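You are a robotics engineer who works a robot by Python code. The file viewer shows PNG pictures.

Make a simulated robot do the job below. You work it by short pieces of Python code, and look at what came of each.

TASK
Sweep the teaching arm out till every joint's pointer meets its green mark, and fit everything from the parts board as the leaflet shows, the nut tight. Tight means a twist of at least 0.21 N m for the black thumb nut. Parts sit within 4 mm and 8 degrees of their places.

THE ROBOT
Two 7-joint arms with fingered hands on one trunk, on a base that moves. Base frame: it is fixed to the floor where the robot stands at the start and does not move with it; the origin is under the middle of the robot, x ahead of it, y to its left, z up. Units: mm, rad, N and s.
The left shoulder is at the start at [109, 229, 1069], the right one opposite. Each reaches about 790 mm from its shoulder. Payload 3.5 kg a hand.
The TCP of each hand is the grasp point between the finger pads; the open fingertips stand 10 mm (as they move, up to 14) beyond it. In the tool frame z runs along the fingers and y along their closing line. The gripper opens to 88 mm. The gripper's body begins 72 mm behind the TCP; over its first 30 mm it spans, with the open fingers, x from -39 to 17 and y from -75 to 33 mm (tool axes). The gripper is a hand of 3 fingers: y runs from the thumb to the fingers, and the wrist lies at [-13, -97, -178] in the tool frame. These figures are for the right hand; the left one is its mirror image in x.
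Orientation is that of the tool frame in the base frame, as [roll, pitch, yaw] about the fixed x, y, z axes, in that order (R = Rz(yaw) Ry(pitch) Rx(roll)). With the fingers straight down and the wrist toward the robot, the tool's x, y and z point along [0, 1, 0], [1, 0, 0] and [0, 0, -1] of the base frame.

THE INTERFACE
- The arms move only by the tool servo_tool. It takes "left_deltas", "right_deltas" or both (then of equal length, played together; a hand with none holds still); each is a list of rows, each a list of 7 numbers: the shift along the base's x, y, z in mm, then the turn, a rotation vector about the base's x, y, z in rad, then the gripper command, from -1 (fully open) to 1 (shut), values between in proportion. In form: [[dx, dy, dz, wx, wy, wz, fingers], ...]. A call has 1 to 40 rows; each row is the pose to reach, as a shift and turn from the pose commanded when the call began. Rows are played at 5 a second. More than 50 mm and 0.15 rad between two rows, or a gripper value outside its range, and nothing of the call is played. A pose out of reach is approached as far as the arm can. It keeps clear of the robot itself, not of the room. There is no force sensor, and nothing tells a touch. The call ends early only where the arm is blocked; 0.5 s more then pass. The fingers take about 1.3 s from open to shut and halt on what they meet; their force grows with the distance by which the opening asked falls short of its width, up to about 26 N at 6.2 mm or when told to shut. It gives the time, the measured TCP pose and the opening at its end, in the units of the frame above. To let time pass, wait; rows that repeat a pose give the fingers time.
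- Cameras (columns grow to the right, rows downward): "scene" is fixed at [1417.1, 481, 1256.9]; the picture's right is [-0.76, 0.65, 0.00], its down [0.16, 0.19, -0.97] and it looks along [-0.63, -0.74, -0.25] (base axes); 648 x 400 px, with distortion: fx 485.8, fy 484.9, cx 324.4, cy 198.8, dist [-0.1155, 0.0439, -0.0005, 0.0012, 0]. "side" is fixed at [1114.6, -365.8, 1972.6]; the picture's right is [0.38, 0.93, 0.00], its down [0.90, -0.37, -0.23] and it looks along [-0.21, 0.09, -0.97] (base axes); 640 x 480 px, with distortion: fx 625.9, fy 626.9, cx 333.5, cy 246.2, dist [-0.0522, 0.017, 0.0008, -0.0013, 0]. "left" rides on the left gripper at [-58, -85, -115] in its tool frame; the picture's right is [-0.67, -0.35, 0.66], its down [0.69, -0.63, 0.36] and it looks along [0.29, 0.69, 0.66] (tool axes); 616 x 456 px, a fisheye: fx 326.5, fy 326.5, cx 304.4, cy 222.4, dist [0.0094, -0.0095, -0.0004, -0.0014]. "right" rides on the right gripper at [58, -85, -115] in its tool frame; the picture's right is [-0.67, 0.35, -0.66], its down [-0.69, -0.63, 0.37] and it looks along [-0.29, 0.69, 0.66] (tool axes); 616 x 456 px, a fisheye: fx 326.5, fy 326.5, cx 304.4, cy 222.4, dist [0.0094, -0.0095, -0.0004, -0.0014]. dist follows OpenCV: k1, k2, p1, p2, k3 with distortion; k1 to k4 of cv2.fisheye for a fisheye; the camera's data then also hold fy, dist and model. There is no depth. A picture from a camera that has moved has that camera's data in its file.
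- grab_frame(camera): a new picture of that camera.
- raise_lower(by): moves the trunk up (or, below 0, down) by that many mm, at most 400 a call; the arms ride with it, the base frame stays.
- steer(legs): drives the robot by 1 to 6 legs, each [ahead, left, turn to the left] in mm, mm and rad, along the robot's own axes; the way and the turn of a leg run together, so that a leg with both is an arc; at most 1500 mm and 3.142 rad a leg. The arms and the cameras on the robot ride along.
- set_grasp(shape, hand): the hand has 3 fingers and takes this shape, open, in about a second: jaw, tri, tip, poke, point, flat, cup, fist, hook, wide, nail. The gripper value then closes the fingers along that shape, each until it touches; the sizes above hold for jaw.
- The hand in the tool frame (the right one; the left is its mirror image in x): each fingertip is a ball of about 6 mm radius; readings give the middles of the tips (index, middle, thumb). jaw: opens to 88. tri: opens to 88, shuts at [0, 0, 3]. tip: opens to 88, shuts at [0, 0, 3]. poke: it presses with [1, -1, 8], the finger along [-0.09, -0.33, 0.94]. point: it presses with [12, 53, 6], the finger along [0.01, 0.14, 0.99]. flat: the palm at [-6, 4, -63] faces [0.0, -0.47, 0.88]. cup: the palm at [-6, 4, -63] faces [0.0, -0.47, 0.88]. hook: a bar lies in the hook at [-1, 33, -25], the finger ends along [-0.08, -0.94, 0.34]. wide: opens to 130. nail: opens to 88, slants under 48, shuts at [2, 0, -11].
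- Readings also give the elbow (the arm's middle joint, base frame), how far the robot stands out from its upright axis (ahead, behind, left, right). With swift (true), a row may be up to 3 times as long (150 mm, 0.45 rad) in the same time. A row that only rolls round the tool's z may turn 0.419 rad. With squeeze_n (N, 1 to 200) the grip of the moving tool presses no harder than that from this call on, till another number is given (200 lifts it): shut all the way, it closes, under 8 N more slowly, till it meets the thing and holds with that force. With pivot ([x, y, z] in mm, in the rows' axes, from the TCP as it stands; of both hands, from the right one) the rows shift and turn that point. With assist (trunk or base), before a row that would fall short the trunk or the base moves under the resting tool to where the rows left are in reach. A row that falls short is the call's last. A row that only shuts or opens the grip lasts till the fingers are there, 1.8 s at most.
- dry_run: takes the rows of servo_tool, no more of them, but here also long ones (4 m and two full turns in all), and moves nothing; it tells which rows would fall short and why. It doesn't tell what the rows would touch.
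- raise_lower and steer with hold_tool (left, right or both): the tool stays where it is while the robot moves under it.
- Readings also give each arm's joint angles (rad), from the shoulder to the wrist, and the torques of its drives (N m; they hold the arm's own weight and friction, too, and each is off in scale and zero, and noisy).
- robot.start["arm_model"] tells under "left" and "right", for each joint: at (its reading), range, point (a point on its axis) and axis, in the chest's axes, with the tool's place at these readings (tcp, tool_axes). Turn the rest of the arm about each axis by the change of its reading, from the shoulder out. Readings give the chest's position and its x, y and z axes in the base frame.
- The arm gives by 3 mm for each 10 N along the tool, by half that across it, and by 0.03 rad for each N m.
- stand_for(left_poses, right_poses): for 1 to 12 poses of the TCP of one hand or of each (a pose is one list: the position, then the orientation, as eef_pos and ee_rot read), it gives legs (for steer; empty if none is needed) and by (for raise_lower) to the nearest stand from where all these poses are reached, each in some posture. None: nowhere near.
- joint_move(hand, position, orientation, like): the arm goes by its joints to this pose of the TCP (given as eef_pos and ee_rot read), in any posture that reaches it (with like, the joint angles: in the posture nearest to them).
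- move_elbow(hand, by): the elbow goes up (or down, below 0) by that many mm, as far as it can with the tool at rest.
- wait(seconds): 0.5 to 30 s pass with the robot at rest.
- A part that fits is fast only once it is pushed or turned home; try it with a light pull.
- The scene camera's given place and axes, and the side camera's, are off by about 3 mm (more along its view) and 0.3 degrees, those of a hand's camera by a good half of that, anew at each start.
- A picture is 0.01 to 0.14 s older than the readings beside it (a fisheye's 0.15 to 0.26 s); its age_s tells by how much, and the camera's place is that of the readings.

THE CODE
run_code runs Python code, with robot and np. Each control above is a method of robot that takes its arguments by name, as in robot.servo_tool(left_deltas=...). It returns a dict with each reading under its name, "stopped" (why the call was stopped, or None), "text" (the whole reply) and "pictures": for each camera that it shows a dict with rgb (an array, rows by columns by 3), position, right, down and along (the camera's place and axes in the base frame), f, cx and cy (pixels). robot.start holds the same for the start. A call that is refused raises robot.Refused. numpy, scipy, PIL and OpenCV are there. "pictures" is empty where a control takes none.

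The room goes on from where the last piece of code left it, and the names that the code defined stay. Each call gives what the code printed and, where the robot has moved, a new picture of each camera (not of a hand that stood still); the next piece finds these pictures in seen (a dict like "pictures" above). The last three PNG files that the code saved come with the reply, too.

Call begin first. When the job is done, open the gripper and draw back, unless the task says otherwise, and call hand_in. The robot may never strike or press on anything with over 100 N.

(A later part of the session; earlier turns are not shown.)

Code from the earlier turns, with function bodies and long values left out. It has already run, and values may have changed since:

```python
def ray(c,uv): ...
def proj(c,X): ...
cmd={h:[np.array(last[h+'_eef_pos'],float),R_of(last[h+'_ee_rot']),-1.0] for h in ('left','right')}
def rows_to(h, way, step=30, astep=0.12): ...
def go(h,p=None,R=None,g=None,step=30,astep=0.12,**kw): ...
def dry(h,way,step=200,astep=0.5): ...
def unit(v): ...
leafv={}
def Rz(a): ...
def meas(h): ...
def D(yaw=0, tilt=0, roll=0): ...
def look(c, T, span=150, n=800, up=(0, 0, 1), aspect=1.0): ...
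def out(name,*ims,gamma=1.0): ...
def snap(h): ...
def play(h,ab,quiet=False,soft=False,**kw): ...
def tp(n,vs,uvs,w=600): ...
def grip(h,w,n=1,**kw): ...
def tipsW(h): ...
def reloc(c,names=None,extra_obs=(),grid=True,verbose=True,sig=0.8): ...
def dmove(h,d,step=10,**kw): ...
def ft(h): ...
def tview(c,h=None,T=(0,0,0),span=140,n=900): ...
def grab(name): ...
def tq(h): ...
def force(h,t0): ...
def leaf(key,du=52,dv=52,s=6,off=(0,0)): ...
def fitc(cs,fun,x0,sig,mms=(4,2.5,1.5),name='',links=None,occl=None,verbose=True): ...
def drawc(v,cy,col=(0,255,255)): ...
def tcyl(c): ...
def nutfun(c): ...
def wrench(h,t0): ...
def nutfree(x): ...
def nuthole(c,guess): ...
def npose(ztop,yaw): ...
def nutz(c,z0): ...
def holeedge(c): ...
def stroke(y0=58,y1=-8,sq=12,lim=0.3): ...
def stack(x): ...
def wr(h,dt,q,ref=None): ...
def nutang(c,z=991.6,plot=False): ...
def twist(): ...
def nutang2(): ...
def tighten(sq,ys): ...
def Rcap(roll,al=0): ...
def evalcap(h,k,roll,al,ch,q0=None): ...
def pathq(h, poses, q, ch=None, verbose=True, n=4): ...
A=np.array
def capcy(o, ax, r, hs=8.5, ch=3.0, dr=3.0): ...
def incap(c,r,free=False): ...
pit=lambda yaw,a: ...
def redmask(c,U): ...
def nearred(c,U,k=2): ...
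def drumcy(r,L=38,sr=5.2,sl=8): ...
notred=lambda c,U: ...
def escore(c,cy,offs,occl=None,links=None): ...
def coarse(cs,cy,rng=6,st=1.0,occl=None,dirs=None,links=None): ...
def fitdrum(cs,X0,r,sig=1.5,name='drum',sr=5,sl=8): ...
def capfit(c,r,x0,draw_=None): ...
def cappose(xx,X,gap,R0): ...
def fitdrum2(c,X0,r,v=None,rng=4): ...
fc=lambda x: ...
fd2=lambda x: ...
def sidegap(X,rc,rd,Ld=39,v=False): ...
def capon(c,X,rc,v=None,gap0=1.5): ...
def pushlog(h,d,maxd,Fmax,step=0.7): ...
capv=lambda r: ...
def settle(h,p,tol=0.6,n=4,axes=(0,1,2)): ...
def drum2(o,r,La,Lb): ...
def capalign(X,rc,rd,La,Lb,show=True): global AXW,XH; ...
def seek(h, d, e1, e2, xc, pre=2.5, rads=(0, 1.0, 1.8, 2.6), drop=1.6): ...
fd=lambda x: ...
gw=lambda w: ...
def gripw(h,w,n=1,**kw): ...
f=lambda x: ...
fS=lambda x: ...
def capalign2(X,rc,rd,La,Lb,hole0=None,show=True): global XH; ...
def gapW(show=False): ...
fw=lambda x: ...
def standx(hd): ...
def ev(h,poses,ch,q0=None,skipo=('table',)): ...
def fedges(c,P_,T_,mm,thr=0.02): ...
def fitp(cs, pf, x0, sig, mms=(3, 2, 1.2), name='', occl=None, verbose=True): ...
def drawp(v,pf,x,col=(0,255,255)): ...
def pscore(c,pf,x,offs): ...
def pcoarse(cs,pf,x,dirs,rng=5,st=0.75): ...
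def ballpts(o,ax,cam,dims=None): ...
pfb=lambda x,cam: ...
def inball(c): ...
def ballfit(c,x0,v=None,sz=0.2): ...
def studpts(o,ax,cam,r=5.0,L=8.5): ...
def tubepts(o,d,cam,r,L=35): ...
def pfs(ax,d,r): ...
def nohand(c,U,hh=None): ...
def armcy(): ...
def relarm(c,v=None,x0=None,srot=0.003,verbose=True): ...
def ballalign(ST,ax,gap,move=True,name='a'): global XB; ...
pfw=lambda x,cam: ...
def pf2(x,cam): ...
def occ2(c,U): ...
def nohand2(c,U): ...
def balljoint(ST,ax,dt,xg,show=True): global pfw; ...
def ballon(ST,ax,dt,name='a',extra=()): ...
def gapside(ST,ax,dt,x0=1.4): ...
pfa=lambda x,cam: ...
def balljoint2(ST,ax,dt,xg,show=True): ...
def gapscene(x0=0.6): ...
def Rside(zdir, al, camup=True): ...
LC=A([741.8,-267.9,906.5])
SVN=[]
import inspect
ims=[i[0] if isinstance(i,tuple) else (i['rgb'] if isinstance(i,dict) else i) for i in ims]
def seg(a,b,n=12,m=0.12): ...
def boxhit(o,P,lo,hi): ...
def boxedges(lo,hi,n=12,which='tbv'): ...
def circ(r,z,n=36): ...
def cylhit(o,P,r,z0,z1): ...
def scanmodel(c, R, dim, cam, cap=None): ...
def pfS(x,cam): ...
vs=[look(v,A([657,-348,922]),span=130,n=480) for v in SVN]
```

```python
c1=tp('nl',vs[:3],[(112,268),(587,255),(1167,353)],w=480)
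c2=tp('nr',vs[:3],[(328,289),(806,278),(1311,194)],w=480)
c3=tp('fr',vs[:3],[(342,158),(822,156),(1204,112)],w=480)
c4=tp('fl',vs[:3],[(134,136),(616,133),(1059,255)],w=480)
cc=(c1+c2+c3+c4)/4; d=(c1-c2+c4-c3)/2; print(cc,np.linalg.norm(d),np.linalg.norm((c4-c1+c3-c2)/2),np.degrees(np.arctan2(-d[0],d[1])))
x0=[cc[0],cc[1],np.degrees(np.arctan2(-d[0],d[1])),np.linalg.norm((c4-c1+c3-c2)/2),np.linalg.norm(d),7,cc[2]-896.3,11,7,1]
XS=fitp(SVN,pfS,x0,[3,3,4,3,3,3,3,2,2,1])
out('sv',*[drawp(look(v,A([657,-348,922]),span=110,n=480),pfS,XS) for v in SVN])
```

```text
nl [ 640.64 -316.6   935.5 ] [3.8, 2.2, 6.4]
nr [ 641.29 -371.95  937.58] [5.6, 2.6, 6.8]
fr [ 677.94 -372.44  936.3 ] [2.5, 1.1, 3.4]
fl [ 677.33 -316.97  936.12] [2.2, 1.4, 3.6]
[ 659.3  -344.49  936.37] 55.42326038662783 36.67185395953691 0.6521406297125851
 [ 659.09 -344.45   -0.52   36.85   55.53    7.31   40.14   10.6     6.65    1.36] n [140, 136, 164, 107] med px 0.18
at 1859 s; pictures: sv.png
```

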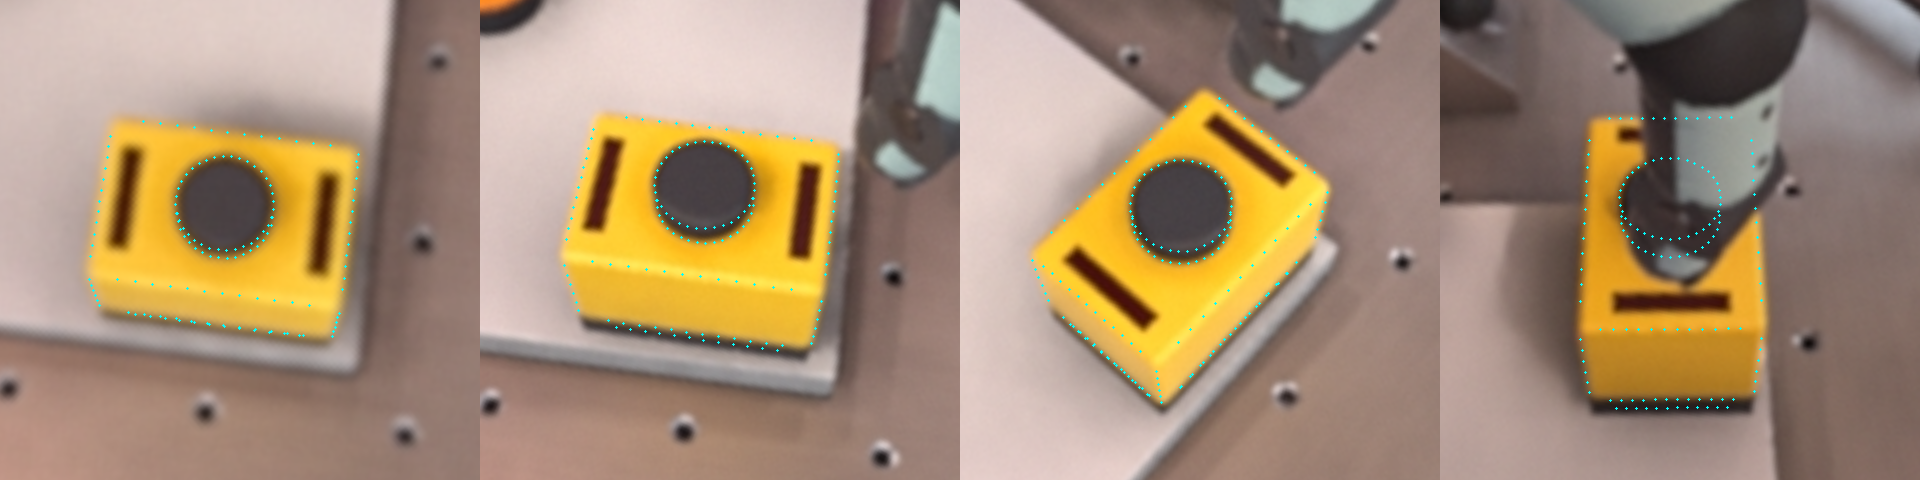

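```python
def pfS2(x,cam): return scanmodel(A([x[0],x[1],x[10]]),Rz(np.radians(x[2])),x[3:10],cam)
x0=np.r_[XS,894.3]; x0[5]+=2; x0[6]+=2
XS2=fitp(SVN,pfS2,x0,[3,3,4,3,3,3,3,2,2,1,3],mms=(2,1.5,1.0))
print(LC)
h='right'
print(dry(h,[(A([700,-300,1010]),D(-10),None),(A([741.8,-267.9,960]),D(15),None),(A([741.8,-267.9,906]),D(15),None),(A([659,-344.5,980]),D(15),None),(A([659,-344.5,944]),D(15),None)]))
```

```text
[ 659.05 -344.45   -0.56   36.98   55.5    13.03   45.71   10.6     6.74    2.38  890.71] n [141, 138, 168, 105] med px 0.16
[ 741.8 -267.9  906.5]
every row is in reach
right fingertips at the last pose, as now bent (base frame): [[569.0, -507.0, 939.0], [568.0, -522.0, 939.0], [510.0, -511.0, 940.0]]
{'stopped': None, 'text': 'every row is in reach\nright fingertips at the last pose, as now bent (base frame): [[569.0, -507.0, 939.0], [568.0, -522.0, 939.0], [510.0, -511.0, 940.0]]', 'every row is in reach': '', 'right fingertips at the last pose, as now bent (base frame)': [[569.0, -507.0, 939.0], [568.0, -522.0, 939.0], [510.0, -511.0, 940.0]], 'pictures': {}}
at 1859 s; pictures: scene, side
```

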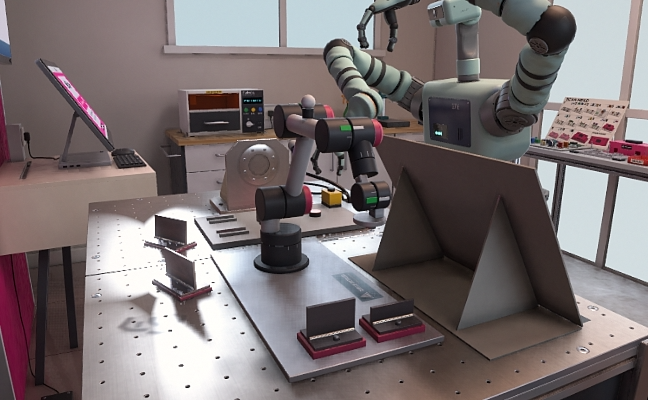

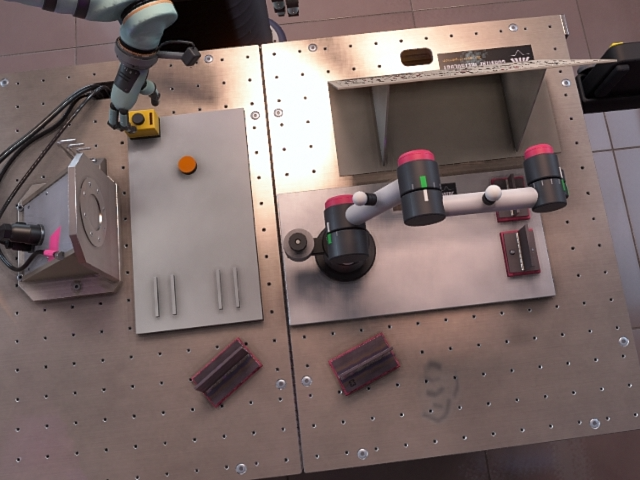

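```python
h='right'
play(h,rows_to(h,[(A([700,-300,1010]),D(-10),None),(A([741.8,-267.9,975]),D(15),None)],30,0.12))
a=reloc(snap(h),names=[])
go(h,A([741.8,-267.9,935]),step=15)
b=reloc(snap(h),names=[])
sd=grab('side'); sc=grab('scene')
out('lc',look(a,LC,90,500),look(b,LC,90,500),look(sd,LC,90,400),look(sc,LC,90,400))
```

```text
right at [ 743.57 -268.98  973.4 ] err [ 1.77 -1.08 -1.6 ] rerr [-0.02  0.09  0.1 ] w 46.1 t 1861.3
reloc n 8 [-0.62  0.31  1.03] [ 0.06  0.   -0.01] rms 0.1731526992489102 tcp [ 742.66 -268.12  974.99] tcp-cmd [ 0.86 -0.22 -0.01]
right at [ 742.61 -268.52  932.5 ] err [ 0.81 -0.62 -2.5 ] rerr [ 0.12 -0.   -0.01] w 46.1 t 1862.7
reloc n 7 [ 0.02 -0.21  0.39] [ 0.03  0.   -0.02] rms 0.16224202326288426 tcp [ 742.88 -268.41  933.52] tcp-cmd [ 1.08 -0.51 -1.48]
at 1863 s; pictures: scene, right, side, lc.png
```

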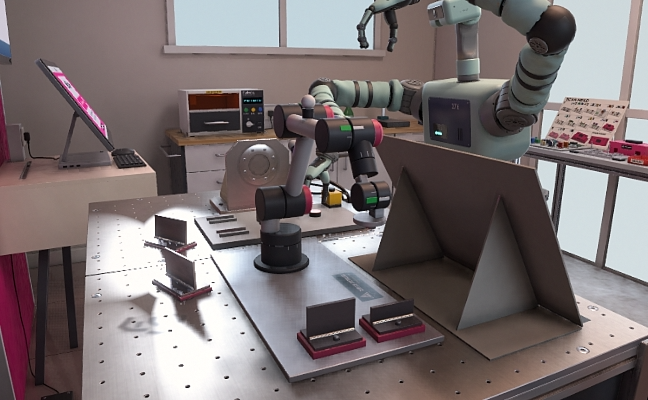

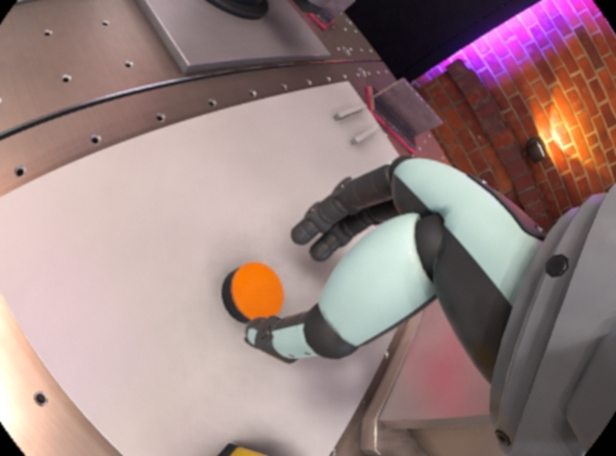

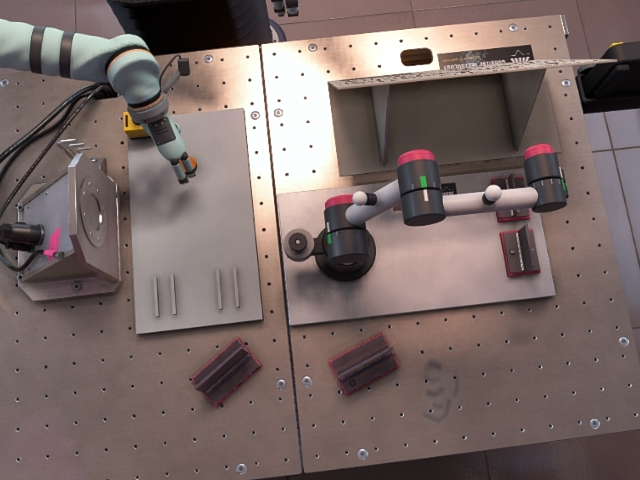

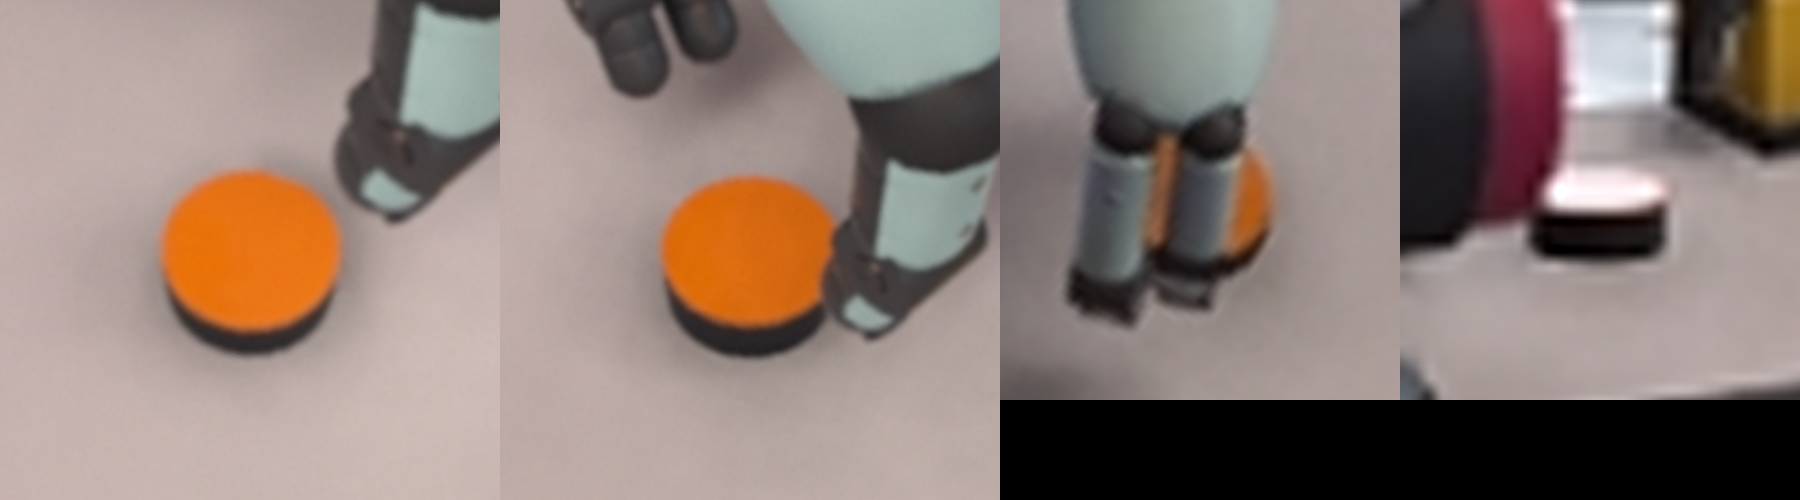

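```python
fun=lambda x:[(A([x[0],x[1],x[4]]),A([x[0],x[1],x[2]]),x[3])]
XL=fitc([a,b]+SVN[:3]+[sc],fun,[741.8,-267.9,907,15.6,895],[3,3,3,2,3],name='cap')
XL2=fitc([a,b]+SVN[:3],fun,XL,[3,3,3,2,3],name='cap')
out('lc',*[drawc(look(v,LC,70,380),fun(XL)) for v in [a,b,SVN[1],SVN[2],sc]])
print(ft(h) if True else None)
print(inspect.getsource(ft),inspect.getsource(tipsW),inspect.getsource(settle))
```

```text
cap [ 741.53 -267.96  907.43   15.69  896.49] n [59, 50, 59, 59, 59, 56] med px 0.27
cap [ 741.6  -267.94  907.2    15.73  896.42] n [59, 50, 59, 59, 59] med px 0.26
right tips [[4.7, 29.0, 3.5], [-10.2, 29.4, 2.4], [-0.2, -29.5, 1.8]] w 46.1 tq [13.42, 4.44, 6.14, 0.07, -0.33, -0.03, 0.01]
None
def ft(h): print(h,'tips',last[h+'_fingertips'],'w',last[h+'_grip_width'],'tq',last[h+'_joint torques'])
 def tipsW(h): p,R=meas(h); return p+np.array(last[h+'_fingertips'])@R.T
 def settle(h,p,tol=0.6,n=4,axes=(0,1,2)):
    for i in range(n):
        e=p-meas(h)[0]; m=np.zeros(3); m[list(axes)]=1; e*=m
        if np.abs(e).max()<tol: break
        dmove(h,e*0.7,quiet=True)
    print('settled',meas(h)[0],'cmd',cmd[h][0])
at 1863 s; pictures: lc.png
```

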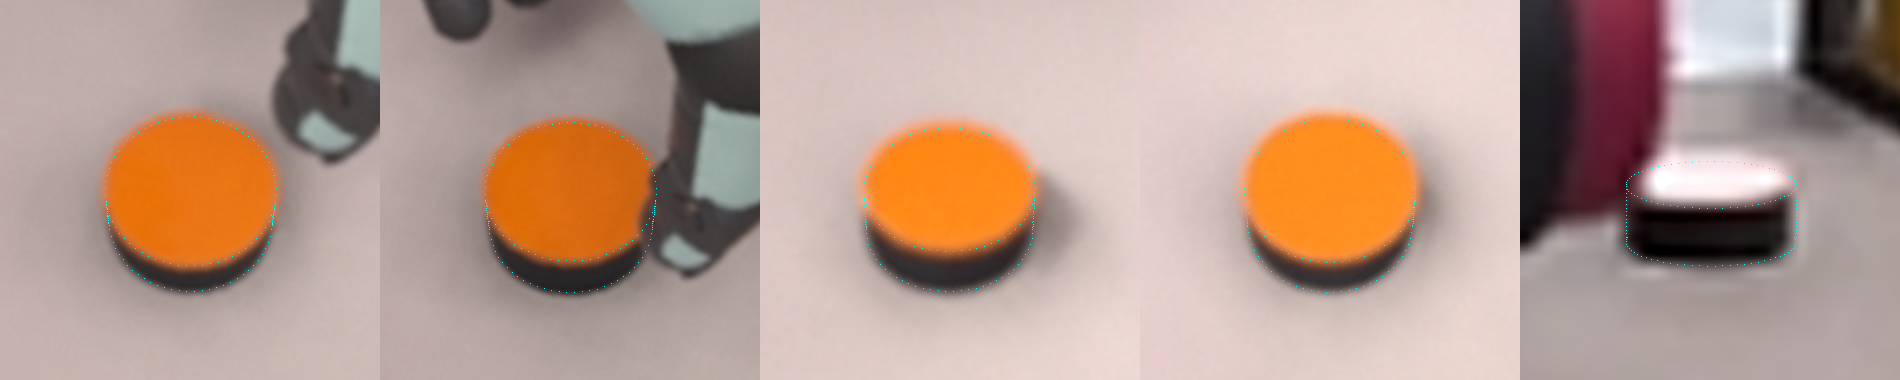

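```python
h='right'
tg=A([741.55,-267.95,906.0])+2.3*D(15)[:,0]-A([0.2,0,0])
go(h,tg+[-0.8,0.5,12],step=10)
settle(h,tg+[0,0,10])
t0=tq(h)
dmove(h,[0,0,-7],step=4,quiet=True)
settle(h,tg,tol=0.5)
print('F',force(h,t0),tipsW(h))
grip(h,0,n=2,squeeze_n=8)
ft(h); print('F',force(h,t0),meas(h)[0])
c=snap(h)
out('lc',tview(c,span=90,n=600))
```

```text
right at [ 740.87 -264.24  916.9 ] err [ 0.91  0.99 -1.1 ] rerr [ 0.12 -0.   -0.01] w 46.1 t 1864.1
settled [ 740.74 -266.35  915.  ] cmd [ 740.41 -267.    917.58]
settled [ 741.2  -265.39  905.8 ] cmd [ 741.49 -265.54  907.43]
F [ 0.91  1.42 -1.42] [[ 767.99 -253.34  902.27]
 [ 772.23 -267.64  903.32]
 [ 712.75 -273.21  904.05]]
right at [ 740.95 -265.25  905.7 ] err [-0.54  0.29 -1.73] rerr [ 0.03  0.1  -0.01] w 25.0 t 1870.1
right tips [[4.4, 15.7, 3.2], [-8.9, 18.4, 2.5], [-0.5, -20.1, 1.8]] w 25.0 tq [13.4, 3.69, 6.12, -0.21, -0.32, -0.02, -0.06]
F [ 1.67  1.77 -1.82] [ 740.95 -265.25  905.7 ]
at 1871 s; pictures: scene, right, side, lc.png
```

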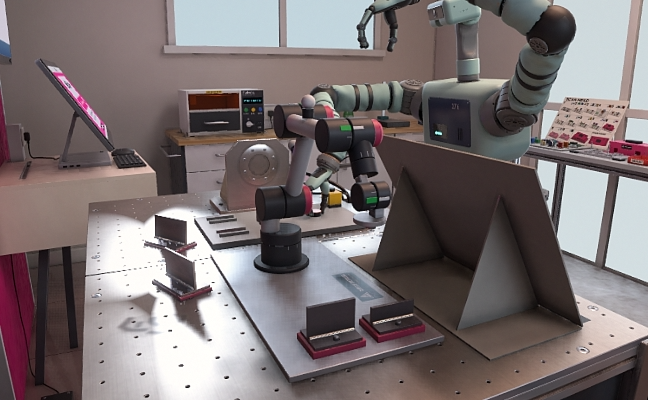

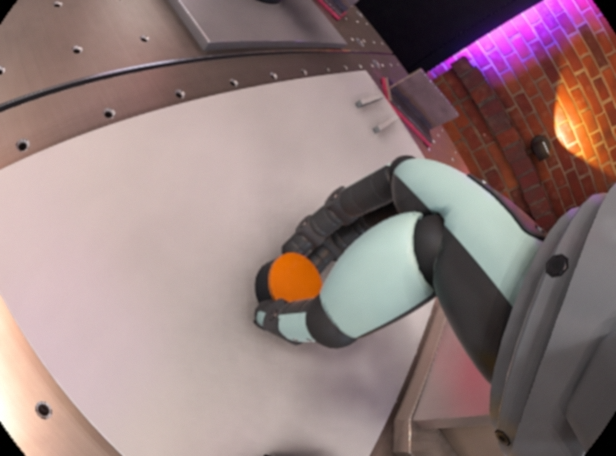

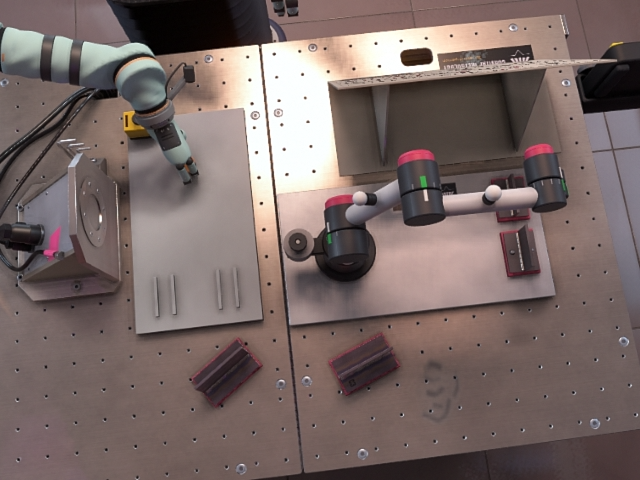

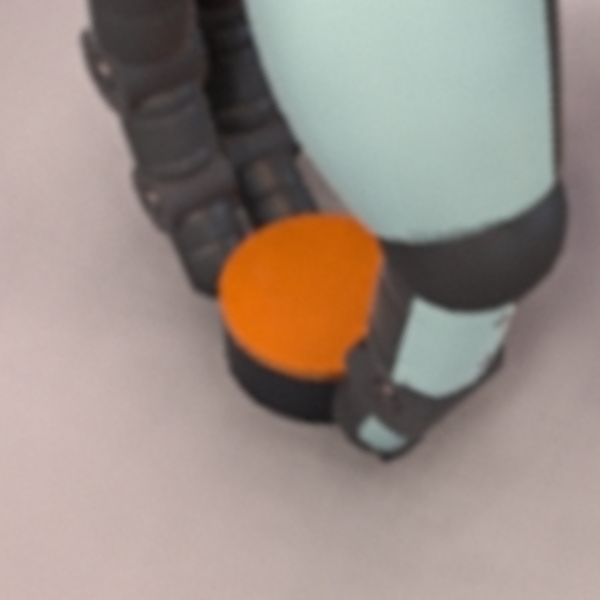

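```python
h='right'
HH,RR=10.9,15.7
def handocc(c,U):
    return np.ones(len(U),bool)
c0=reloc(c,names=[])
x=fitc([c0],tcyl(c0),[-2.3,0,-1.5,0,0],[3,3,0.7,0.1,0.1],name='on board')
dmove(h,[0,0,25],step=6)
c=snap(h); ft(h); sc=grab('scene')
x2=fitc([c],tcyl(c),x,[3,3,0.7,0.1,0.1],name='lifted')
out('lc',drawc(tview(c0,span=70,n=600),tcyl(c0)(x)),drawc(tview(c,span=70,n=600),tcyl(c)(x2)),drawc(look(sc,meas(h)[0],90,600),tcyl(c)(x2)))
```

```text
reloc n 3 [ 0.4  -0.17  0.96] [ 0.02 -0.   -0.  ] rms 0.07090455483737511 tcp [ 741.55 -265.58  906.47] tcp-cmd [ 0.06 -0.04 -0.96]
on board [-3.24 -2.57 -1.67 -0.02  0.09] n [42] med px 0.45
right at [ 740.84 -264.87  930.5 ] err [-0.65  0.67 -1.93] rerr [ 0.14  0.13 -0.01] w 22.7 t 1872.0
right tips [[4.4, 16.0, 4.2], [-8.9, 18.4, 2.5], [1.1, -21.1, 3.1]] w 22.7 tq [14.0, 4.37, 6.27, 0.24, -0.32, -0.08, 0.0]
lifted [-2.77 -2.69 -1.62 -0.04  0.09] n [41] med px 0.36
at 1872 s; pictures: scene, right, side, lc.png
```

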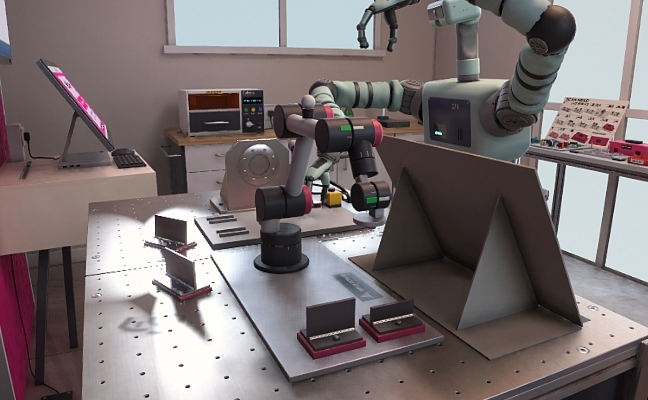

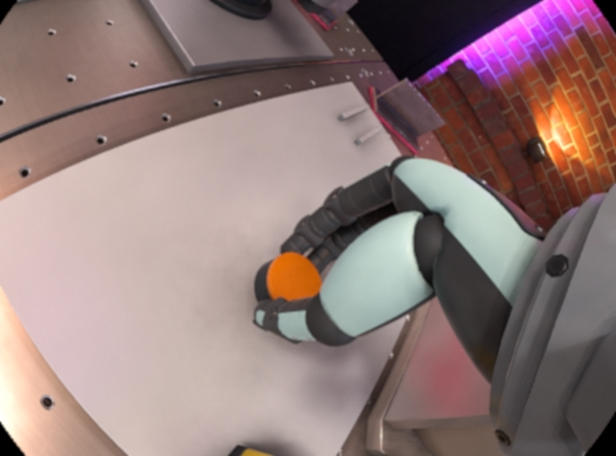

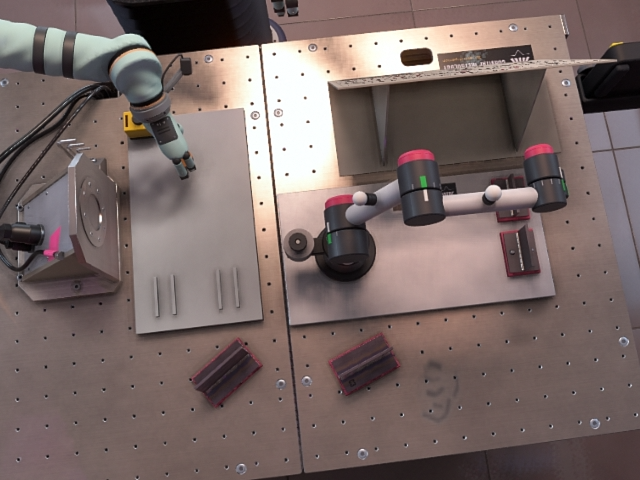

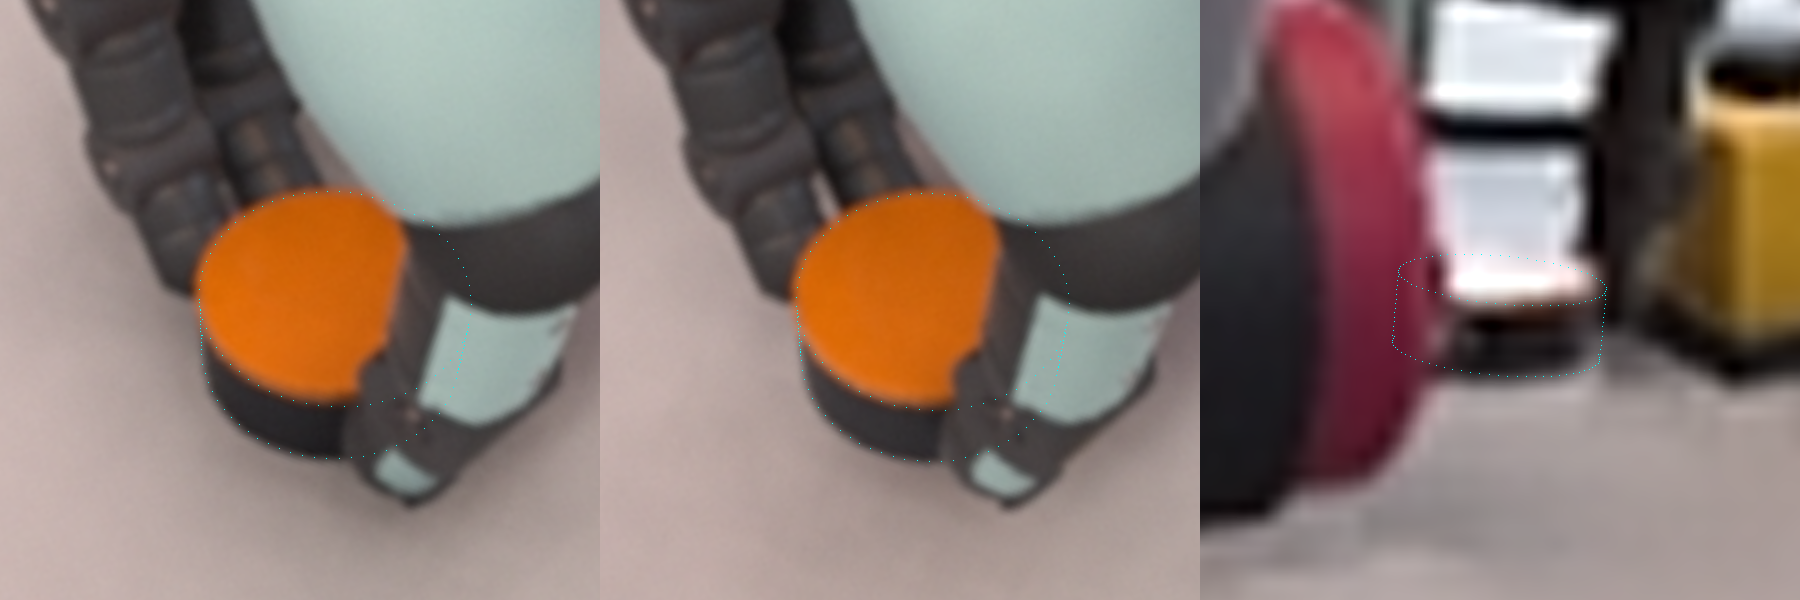

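```python
fun2=lambda x:[(A([x[0],x[1],x[2]-x[5]]),A([x[0],x[1],x[2]]),x[3]),(A([x[0],x[1],x[4]]),A([x[0],x[1],x[2]-x[5]]),x[6])]
XL3=fitc([a,b,SVN[1],SVN[2],SVN[3]],fun2,[741.55,-267.95,907.4,15.9,895.8,1.5,15.2],[2,2,1,1,1,0.7,1],mms=(1.5,1.0,0.8),name='cap2')
out('lc0',*[drawc(look(v,LC,50,480),fun2(XL3)) for v in [a,b,SVN[1],SVN[2]]])
h='right'
Rc0=D(15); off=Rc0@A([-2.8,-2.5,0])
LENS=A([659.1,-344.45,943.1])
play(h,rows_to(h,[(A([741,-265,980]),None,None),(A([LENS[0]-off[0],LENS[1]-off[1],975]),None,None)],20,0.12))
c=reloc(snap(h),names=[]); ft(h); sc=grab('scene'); sd=grab('side')
x2=fitc([c],tcyl(c),x2,[3,3,0.7,0.1,0.1],name='lifted')
out('lc',drawc(tview(c,T=(0,0,15),span=110,n=640),tcyl(c)(x2)),drawc(look(sc,meas(h)[0]-[0,0,20],120,600),tcyl(c)(x2)),drawc(look(sd,meas(h)[0]-[0,0,20],120,600),tcyl(c)(x2)))
```

```text
cap2 [ 741.61 -267.94  907.25   15.66  895.67    1.71   15.44] n [107, 99, 107, 107, 109] med px 0.2
right at [ 662.57 -340.91  974.  ] err [ 1.78  0.19 -1.  ] rerr [ 0.17  0.01 -0.01] w 24.5 t 1874.8
reloc n 13 [ 0.03 -0.25  0.28] [-0.05  0.02  0.01] rms 0.141933297323431 tcp [ 662.54 -341.    974.54] tcp-cmd [ 1.75  0.1  -0.46]
right tips [[4.4, 16.0, 4.2], [-9.5, 18.1, 3.3], [1.2, -19.9, 2.0]] w 24.5 tq [12.09, 3.04, 5.52, -0.47, -0.29, -0.11, -0.06]
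lifted [-3.21 -2.13 -1.65 -0.01  0.08] n [41] med px 0.31
at 1875 s; pictures: scene, right, side, lc0.png, lc.png
```

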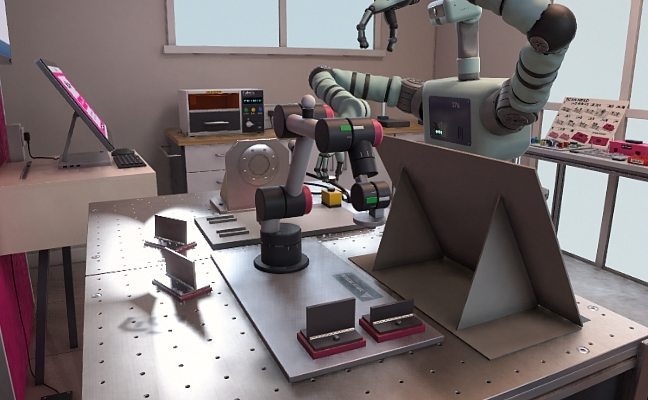

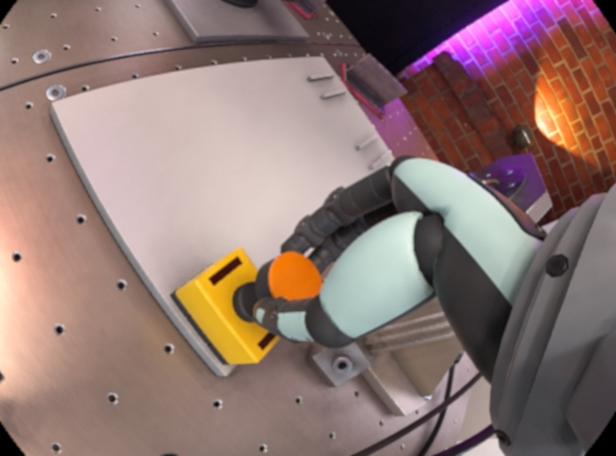

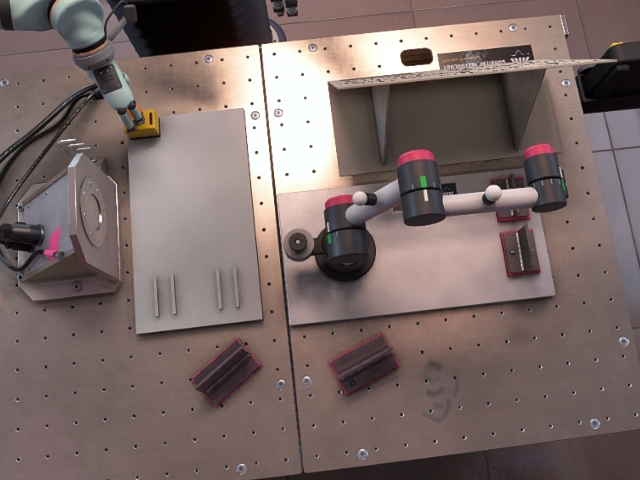

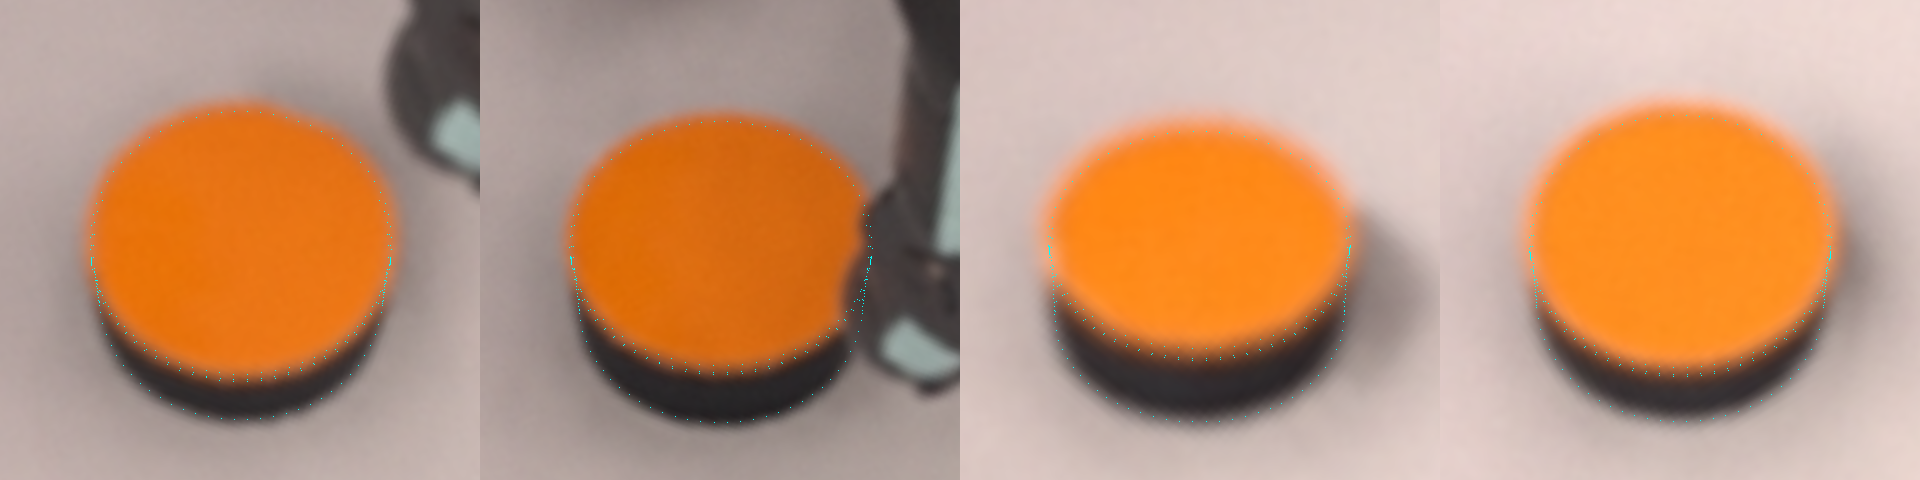

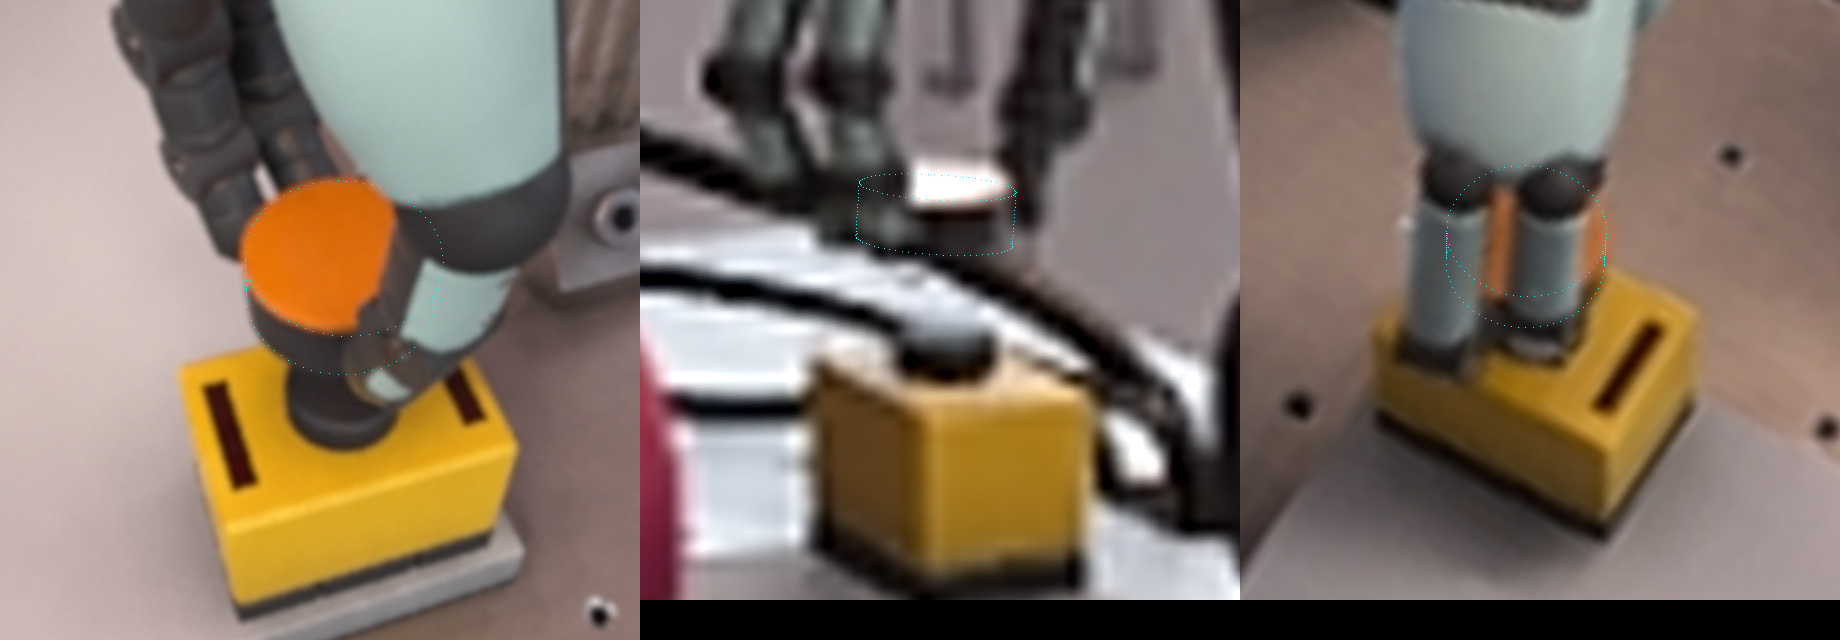

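```python
def tcap(c):
    p,R=c['tool']
    def fun(x):
        ax=R@unit(np.array([x[3],x[4],1.])); t=p+R@x[:3]; return [(t+ax*1.7,t,15.66),(t+ax*11.6,t+ax*1.7,15.44)]
    return fun
def capocc(c,U):
    if c.get('name')!='right': return np.ones(len(U),bool)
    p,R=c['tool']; v=tview(c,T=(0,0,15),span=110,n=640)
    X=np.array([c['position']+ray(c,u)*150 for u in U]); uv=proj(v,X)
    return ~((uv[:,0]>338)&(uv[:,1]>285)|(uv[:,0]>368))
for cc,nm in [(c0,'board'),(c,'now')]:
    for s in [(0.7,0.1),(0.7,0.002),(3,0.002),(3,0.1)]:
        xx=fitc([cc],tcap(cc),[-3.2,-2.2,-1.3,0,0],[3,3,s[0],s[1],s[1]],mms=(2,1.2,0.8),name=nm+str(s),occl=capocc)
xx=fitc([c,sd],tcap(c),[-3.2,-2.2,-1.3,0,0],[3,3,1,.1,.1],mms=(2,1.2,0.8),name='joint',occl=capocc)
pf3=lambda x,cam: scanmodel(A([x[0],x[1],x[3]]),Rz(np.radians(x[2])),XS2[3:10],cam)
xs=fitp([c],pf3,[XS2[0],XS2[1],XS2[2],XS2[10]],[2,2,2,0.3],mms=(1.5,1.0),name='scanner')
out('lc',drawp(drawc(tview(c,T=(0,0,15),span=80,n=900),tcap(c)(xx)),pf3,xs),drawc(look(sd,meas(h)[0]-[0,0,10],80,900),tcap(c)(xx)))
```

```text
board(0.7, 0.1) [-2.92 -2.91 -2.98  0.    0.06] n [51] med px 0.28
board(0.7, 0.002) [-1.5  -5.77 -6.72  0.    0.  ] n [51] med px 0.31
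board(3, 0.002) [-1.3  -6.12 -7.26  0.    0.  ] n [51] med px 0.31
board(3, 0.1) [-2.32 -4.12 -4.5   0.01  0.05] n [51] med px 0.25
now(0.7, 0.1) [-3.26 -1.26 -1.62 -0.01  0.05] n [56] med px 0.34
now(0.7, 0.002) [-2.2  -3.59 -4.36  0.    0.  ] n [52] med px 0.32
now(3, 0.002) [-2.04 -3.93 -4.71  0.    0.  ] n [52] med px 0.3
now(3, 0.1) [-2.36 -3.04 -3.86 -0.    0.03] n [55] med px 0.3
joint [-2.72 -2.23 -2.77 -0.    0.02] n [53, 96] med px 0.27
scanner [ 658.96 -344.37   -0.82  890.85] n [138] med px 0.24
at 1875 s; pictures: lc.png
```

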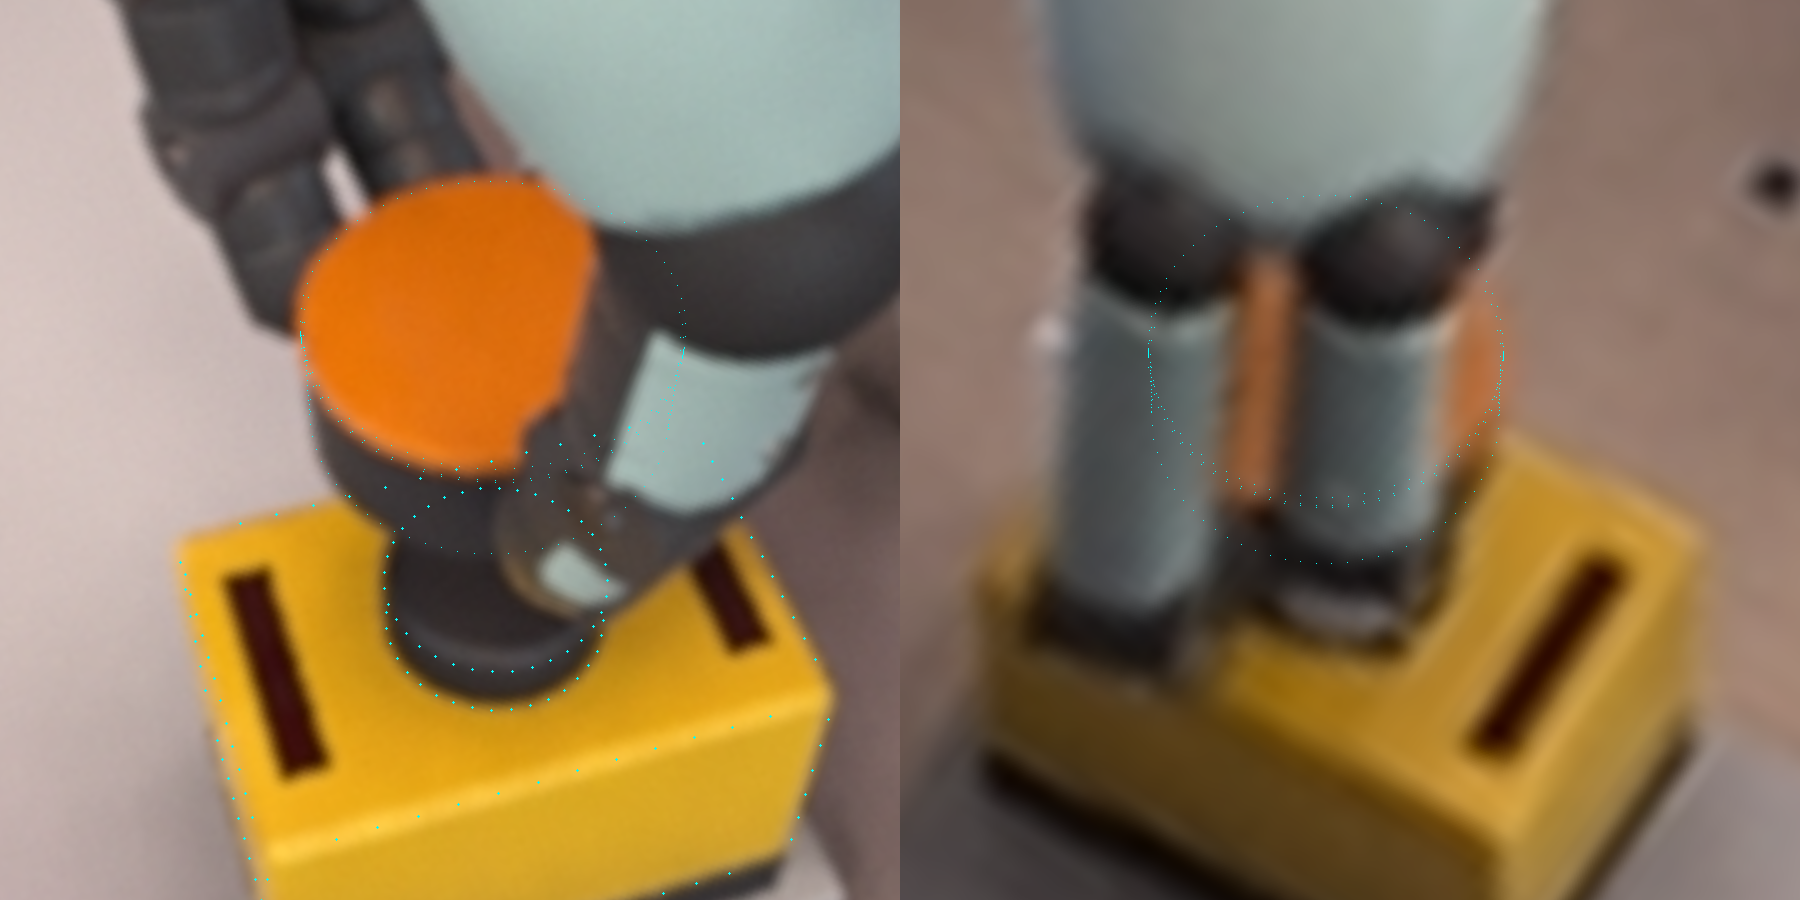

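```python
h='right'
LENS=A([659.0,-344.4,943.1])
off=cmd[h][1]@A([-3.0,-1.4,0]); tg=A([LENS[0]-off[0],LENS[1]-off[1],956.5])
dm=c['tool'][0]-meas(h)[0]; print(dm)
dmove(h,tg-meas(h)[0]+[0,0,3],step=6,quiet=True)
settle(h,tg-dm*0.5,tol=0.4)
c=reloc(snap(h),names=[]); sd=grab('side'); sc=grab('scene')
xx=fitc([c,sd],tcap(c),[-3.0,-1.8,-2,0,0.03],[3,3,0.7,.05,.05],mms=(2,1.2,0.8),name='joint',occl=capocc)
xs=fitp([c],pf3,xs,[2,2,2,0.3],mms=(1.5,1.0),name='scanner')
print('mouth',tcap(c)(xx)[1][0],'lens',xs[:2],meas(h)[0])
out('lc',drawp(drawc(tview(c,T=(0,0,15),span=80,n=800),tcap(c)(xx)),pf3,xs),drawc(look(sc,meas(h)[0]-[0,0,15],80,550),tcap(c)(xx)),drawc(look(sd,meas(h)[0]-[0,0,10],80,550),tcap(c)(xx)))
```

```text
[-0.02 -0.09  0.54]
settled [ 658.69 -341.18  955.8 ] cmd [ 659.18 -340.98  957.86]
reloc n 13 [0.82 0.31 0.76] [ 0.02 -0.    0.01] rms 0.12745546376852465 tcp [ 660.29 -341.45  956.59] tcp-cmd [ 1.11 -0.47 -1.27]
joint [-3.44 -1.55 -1.81 -0.02  0.04] n [53, 94] med px 0.5
scanner [ 659.03 -344.36   -0.63  891.14] n [115] med px 0.25
mouth [ 660.21 -345.23  946.81] lens [ 659.03 -344.36] [ 658.69 -341.18  955.8 ]
at 1879 s; pictures: scene, right, side, lc.png
```

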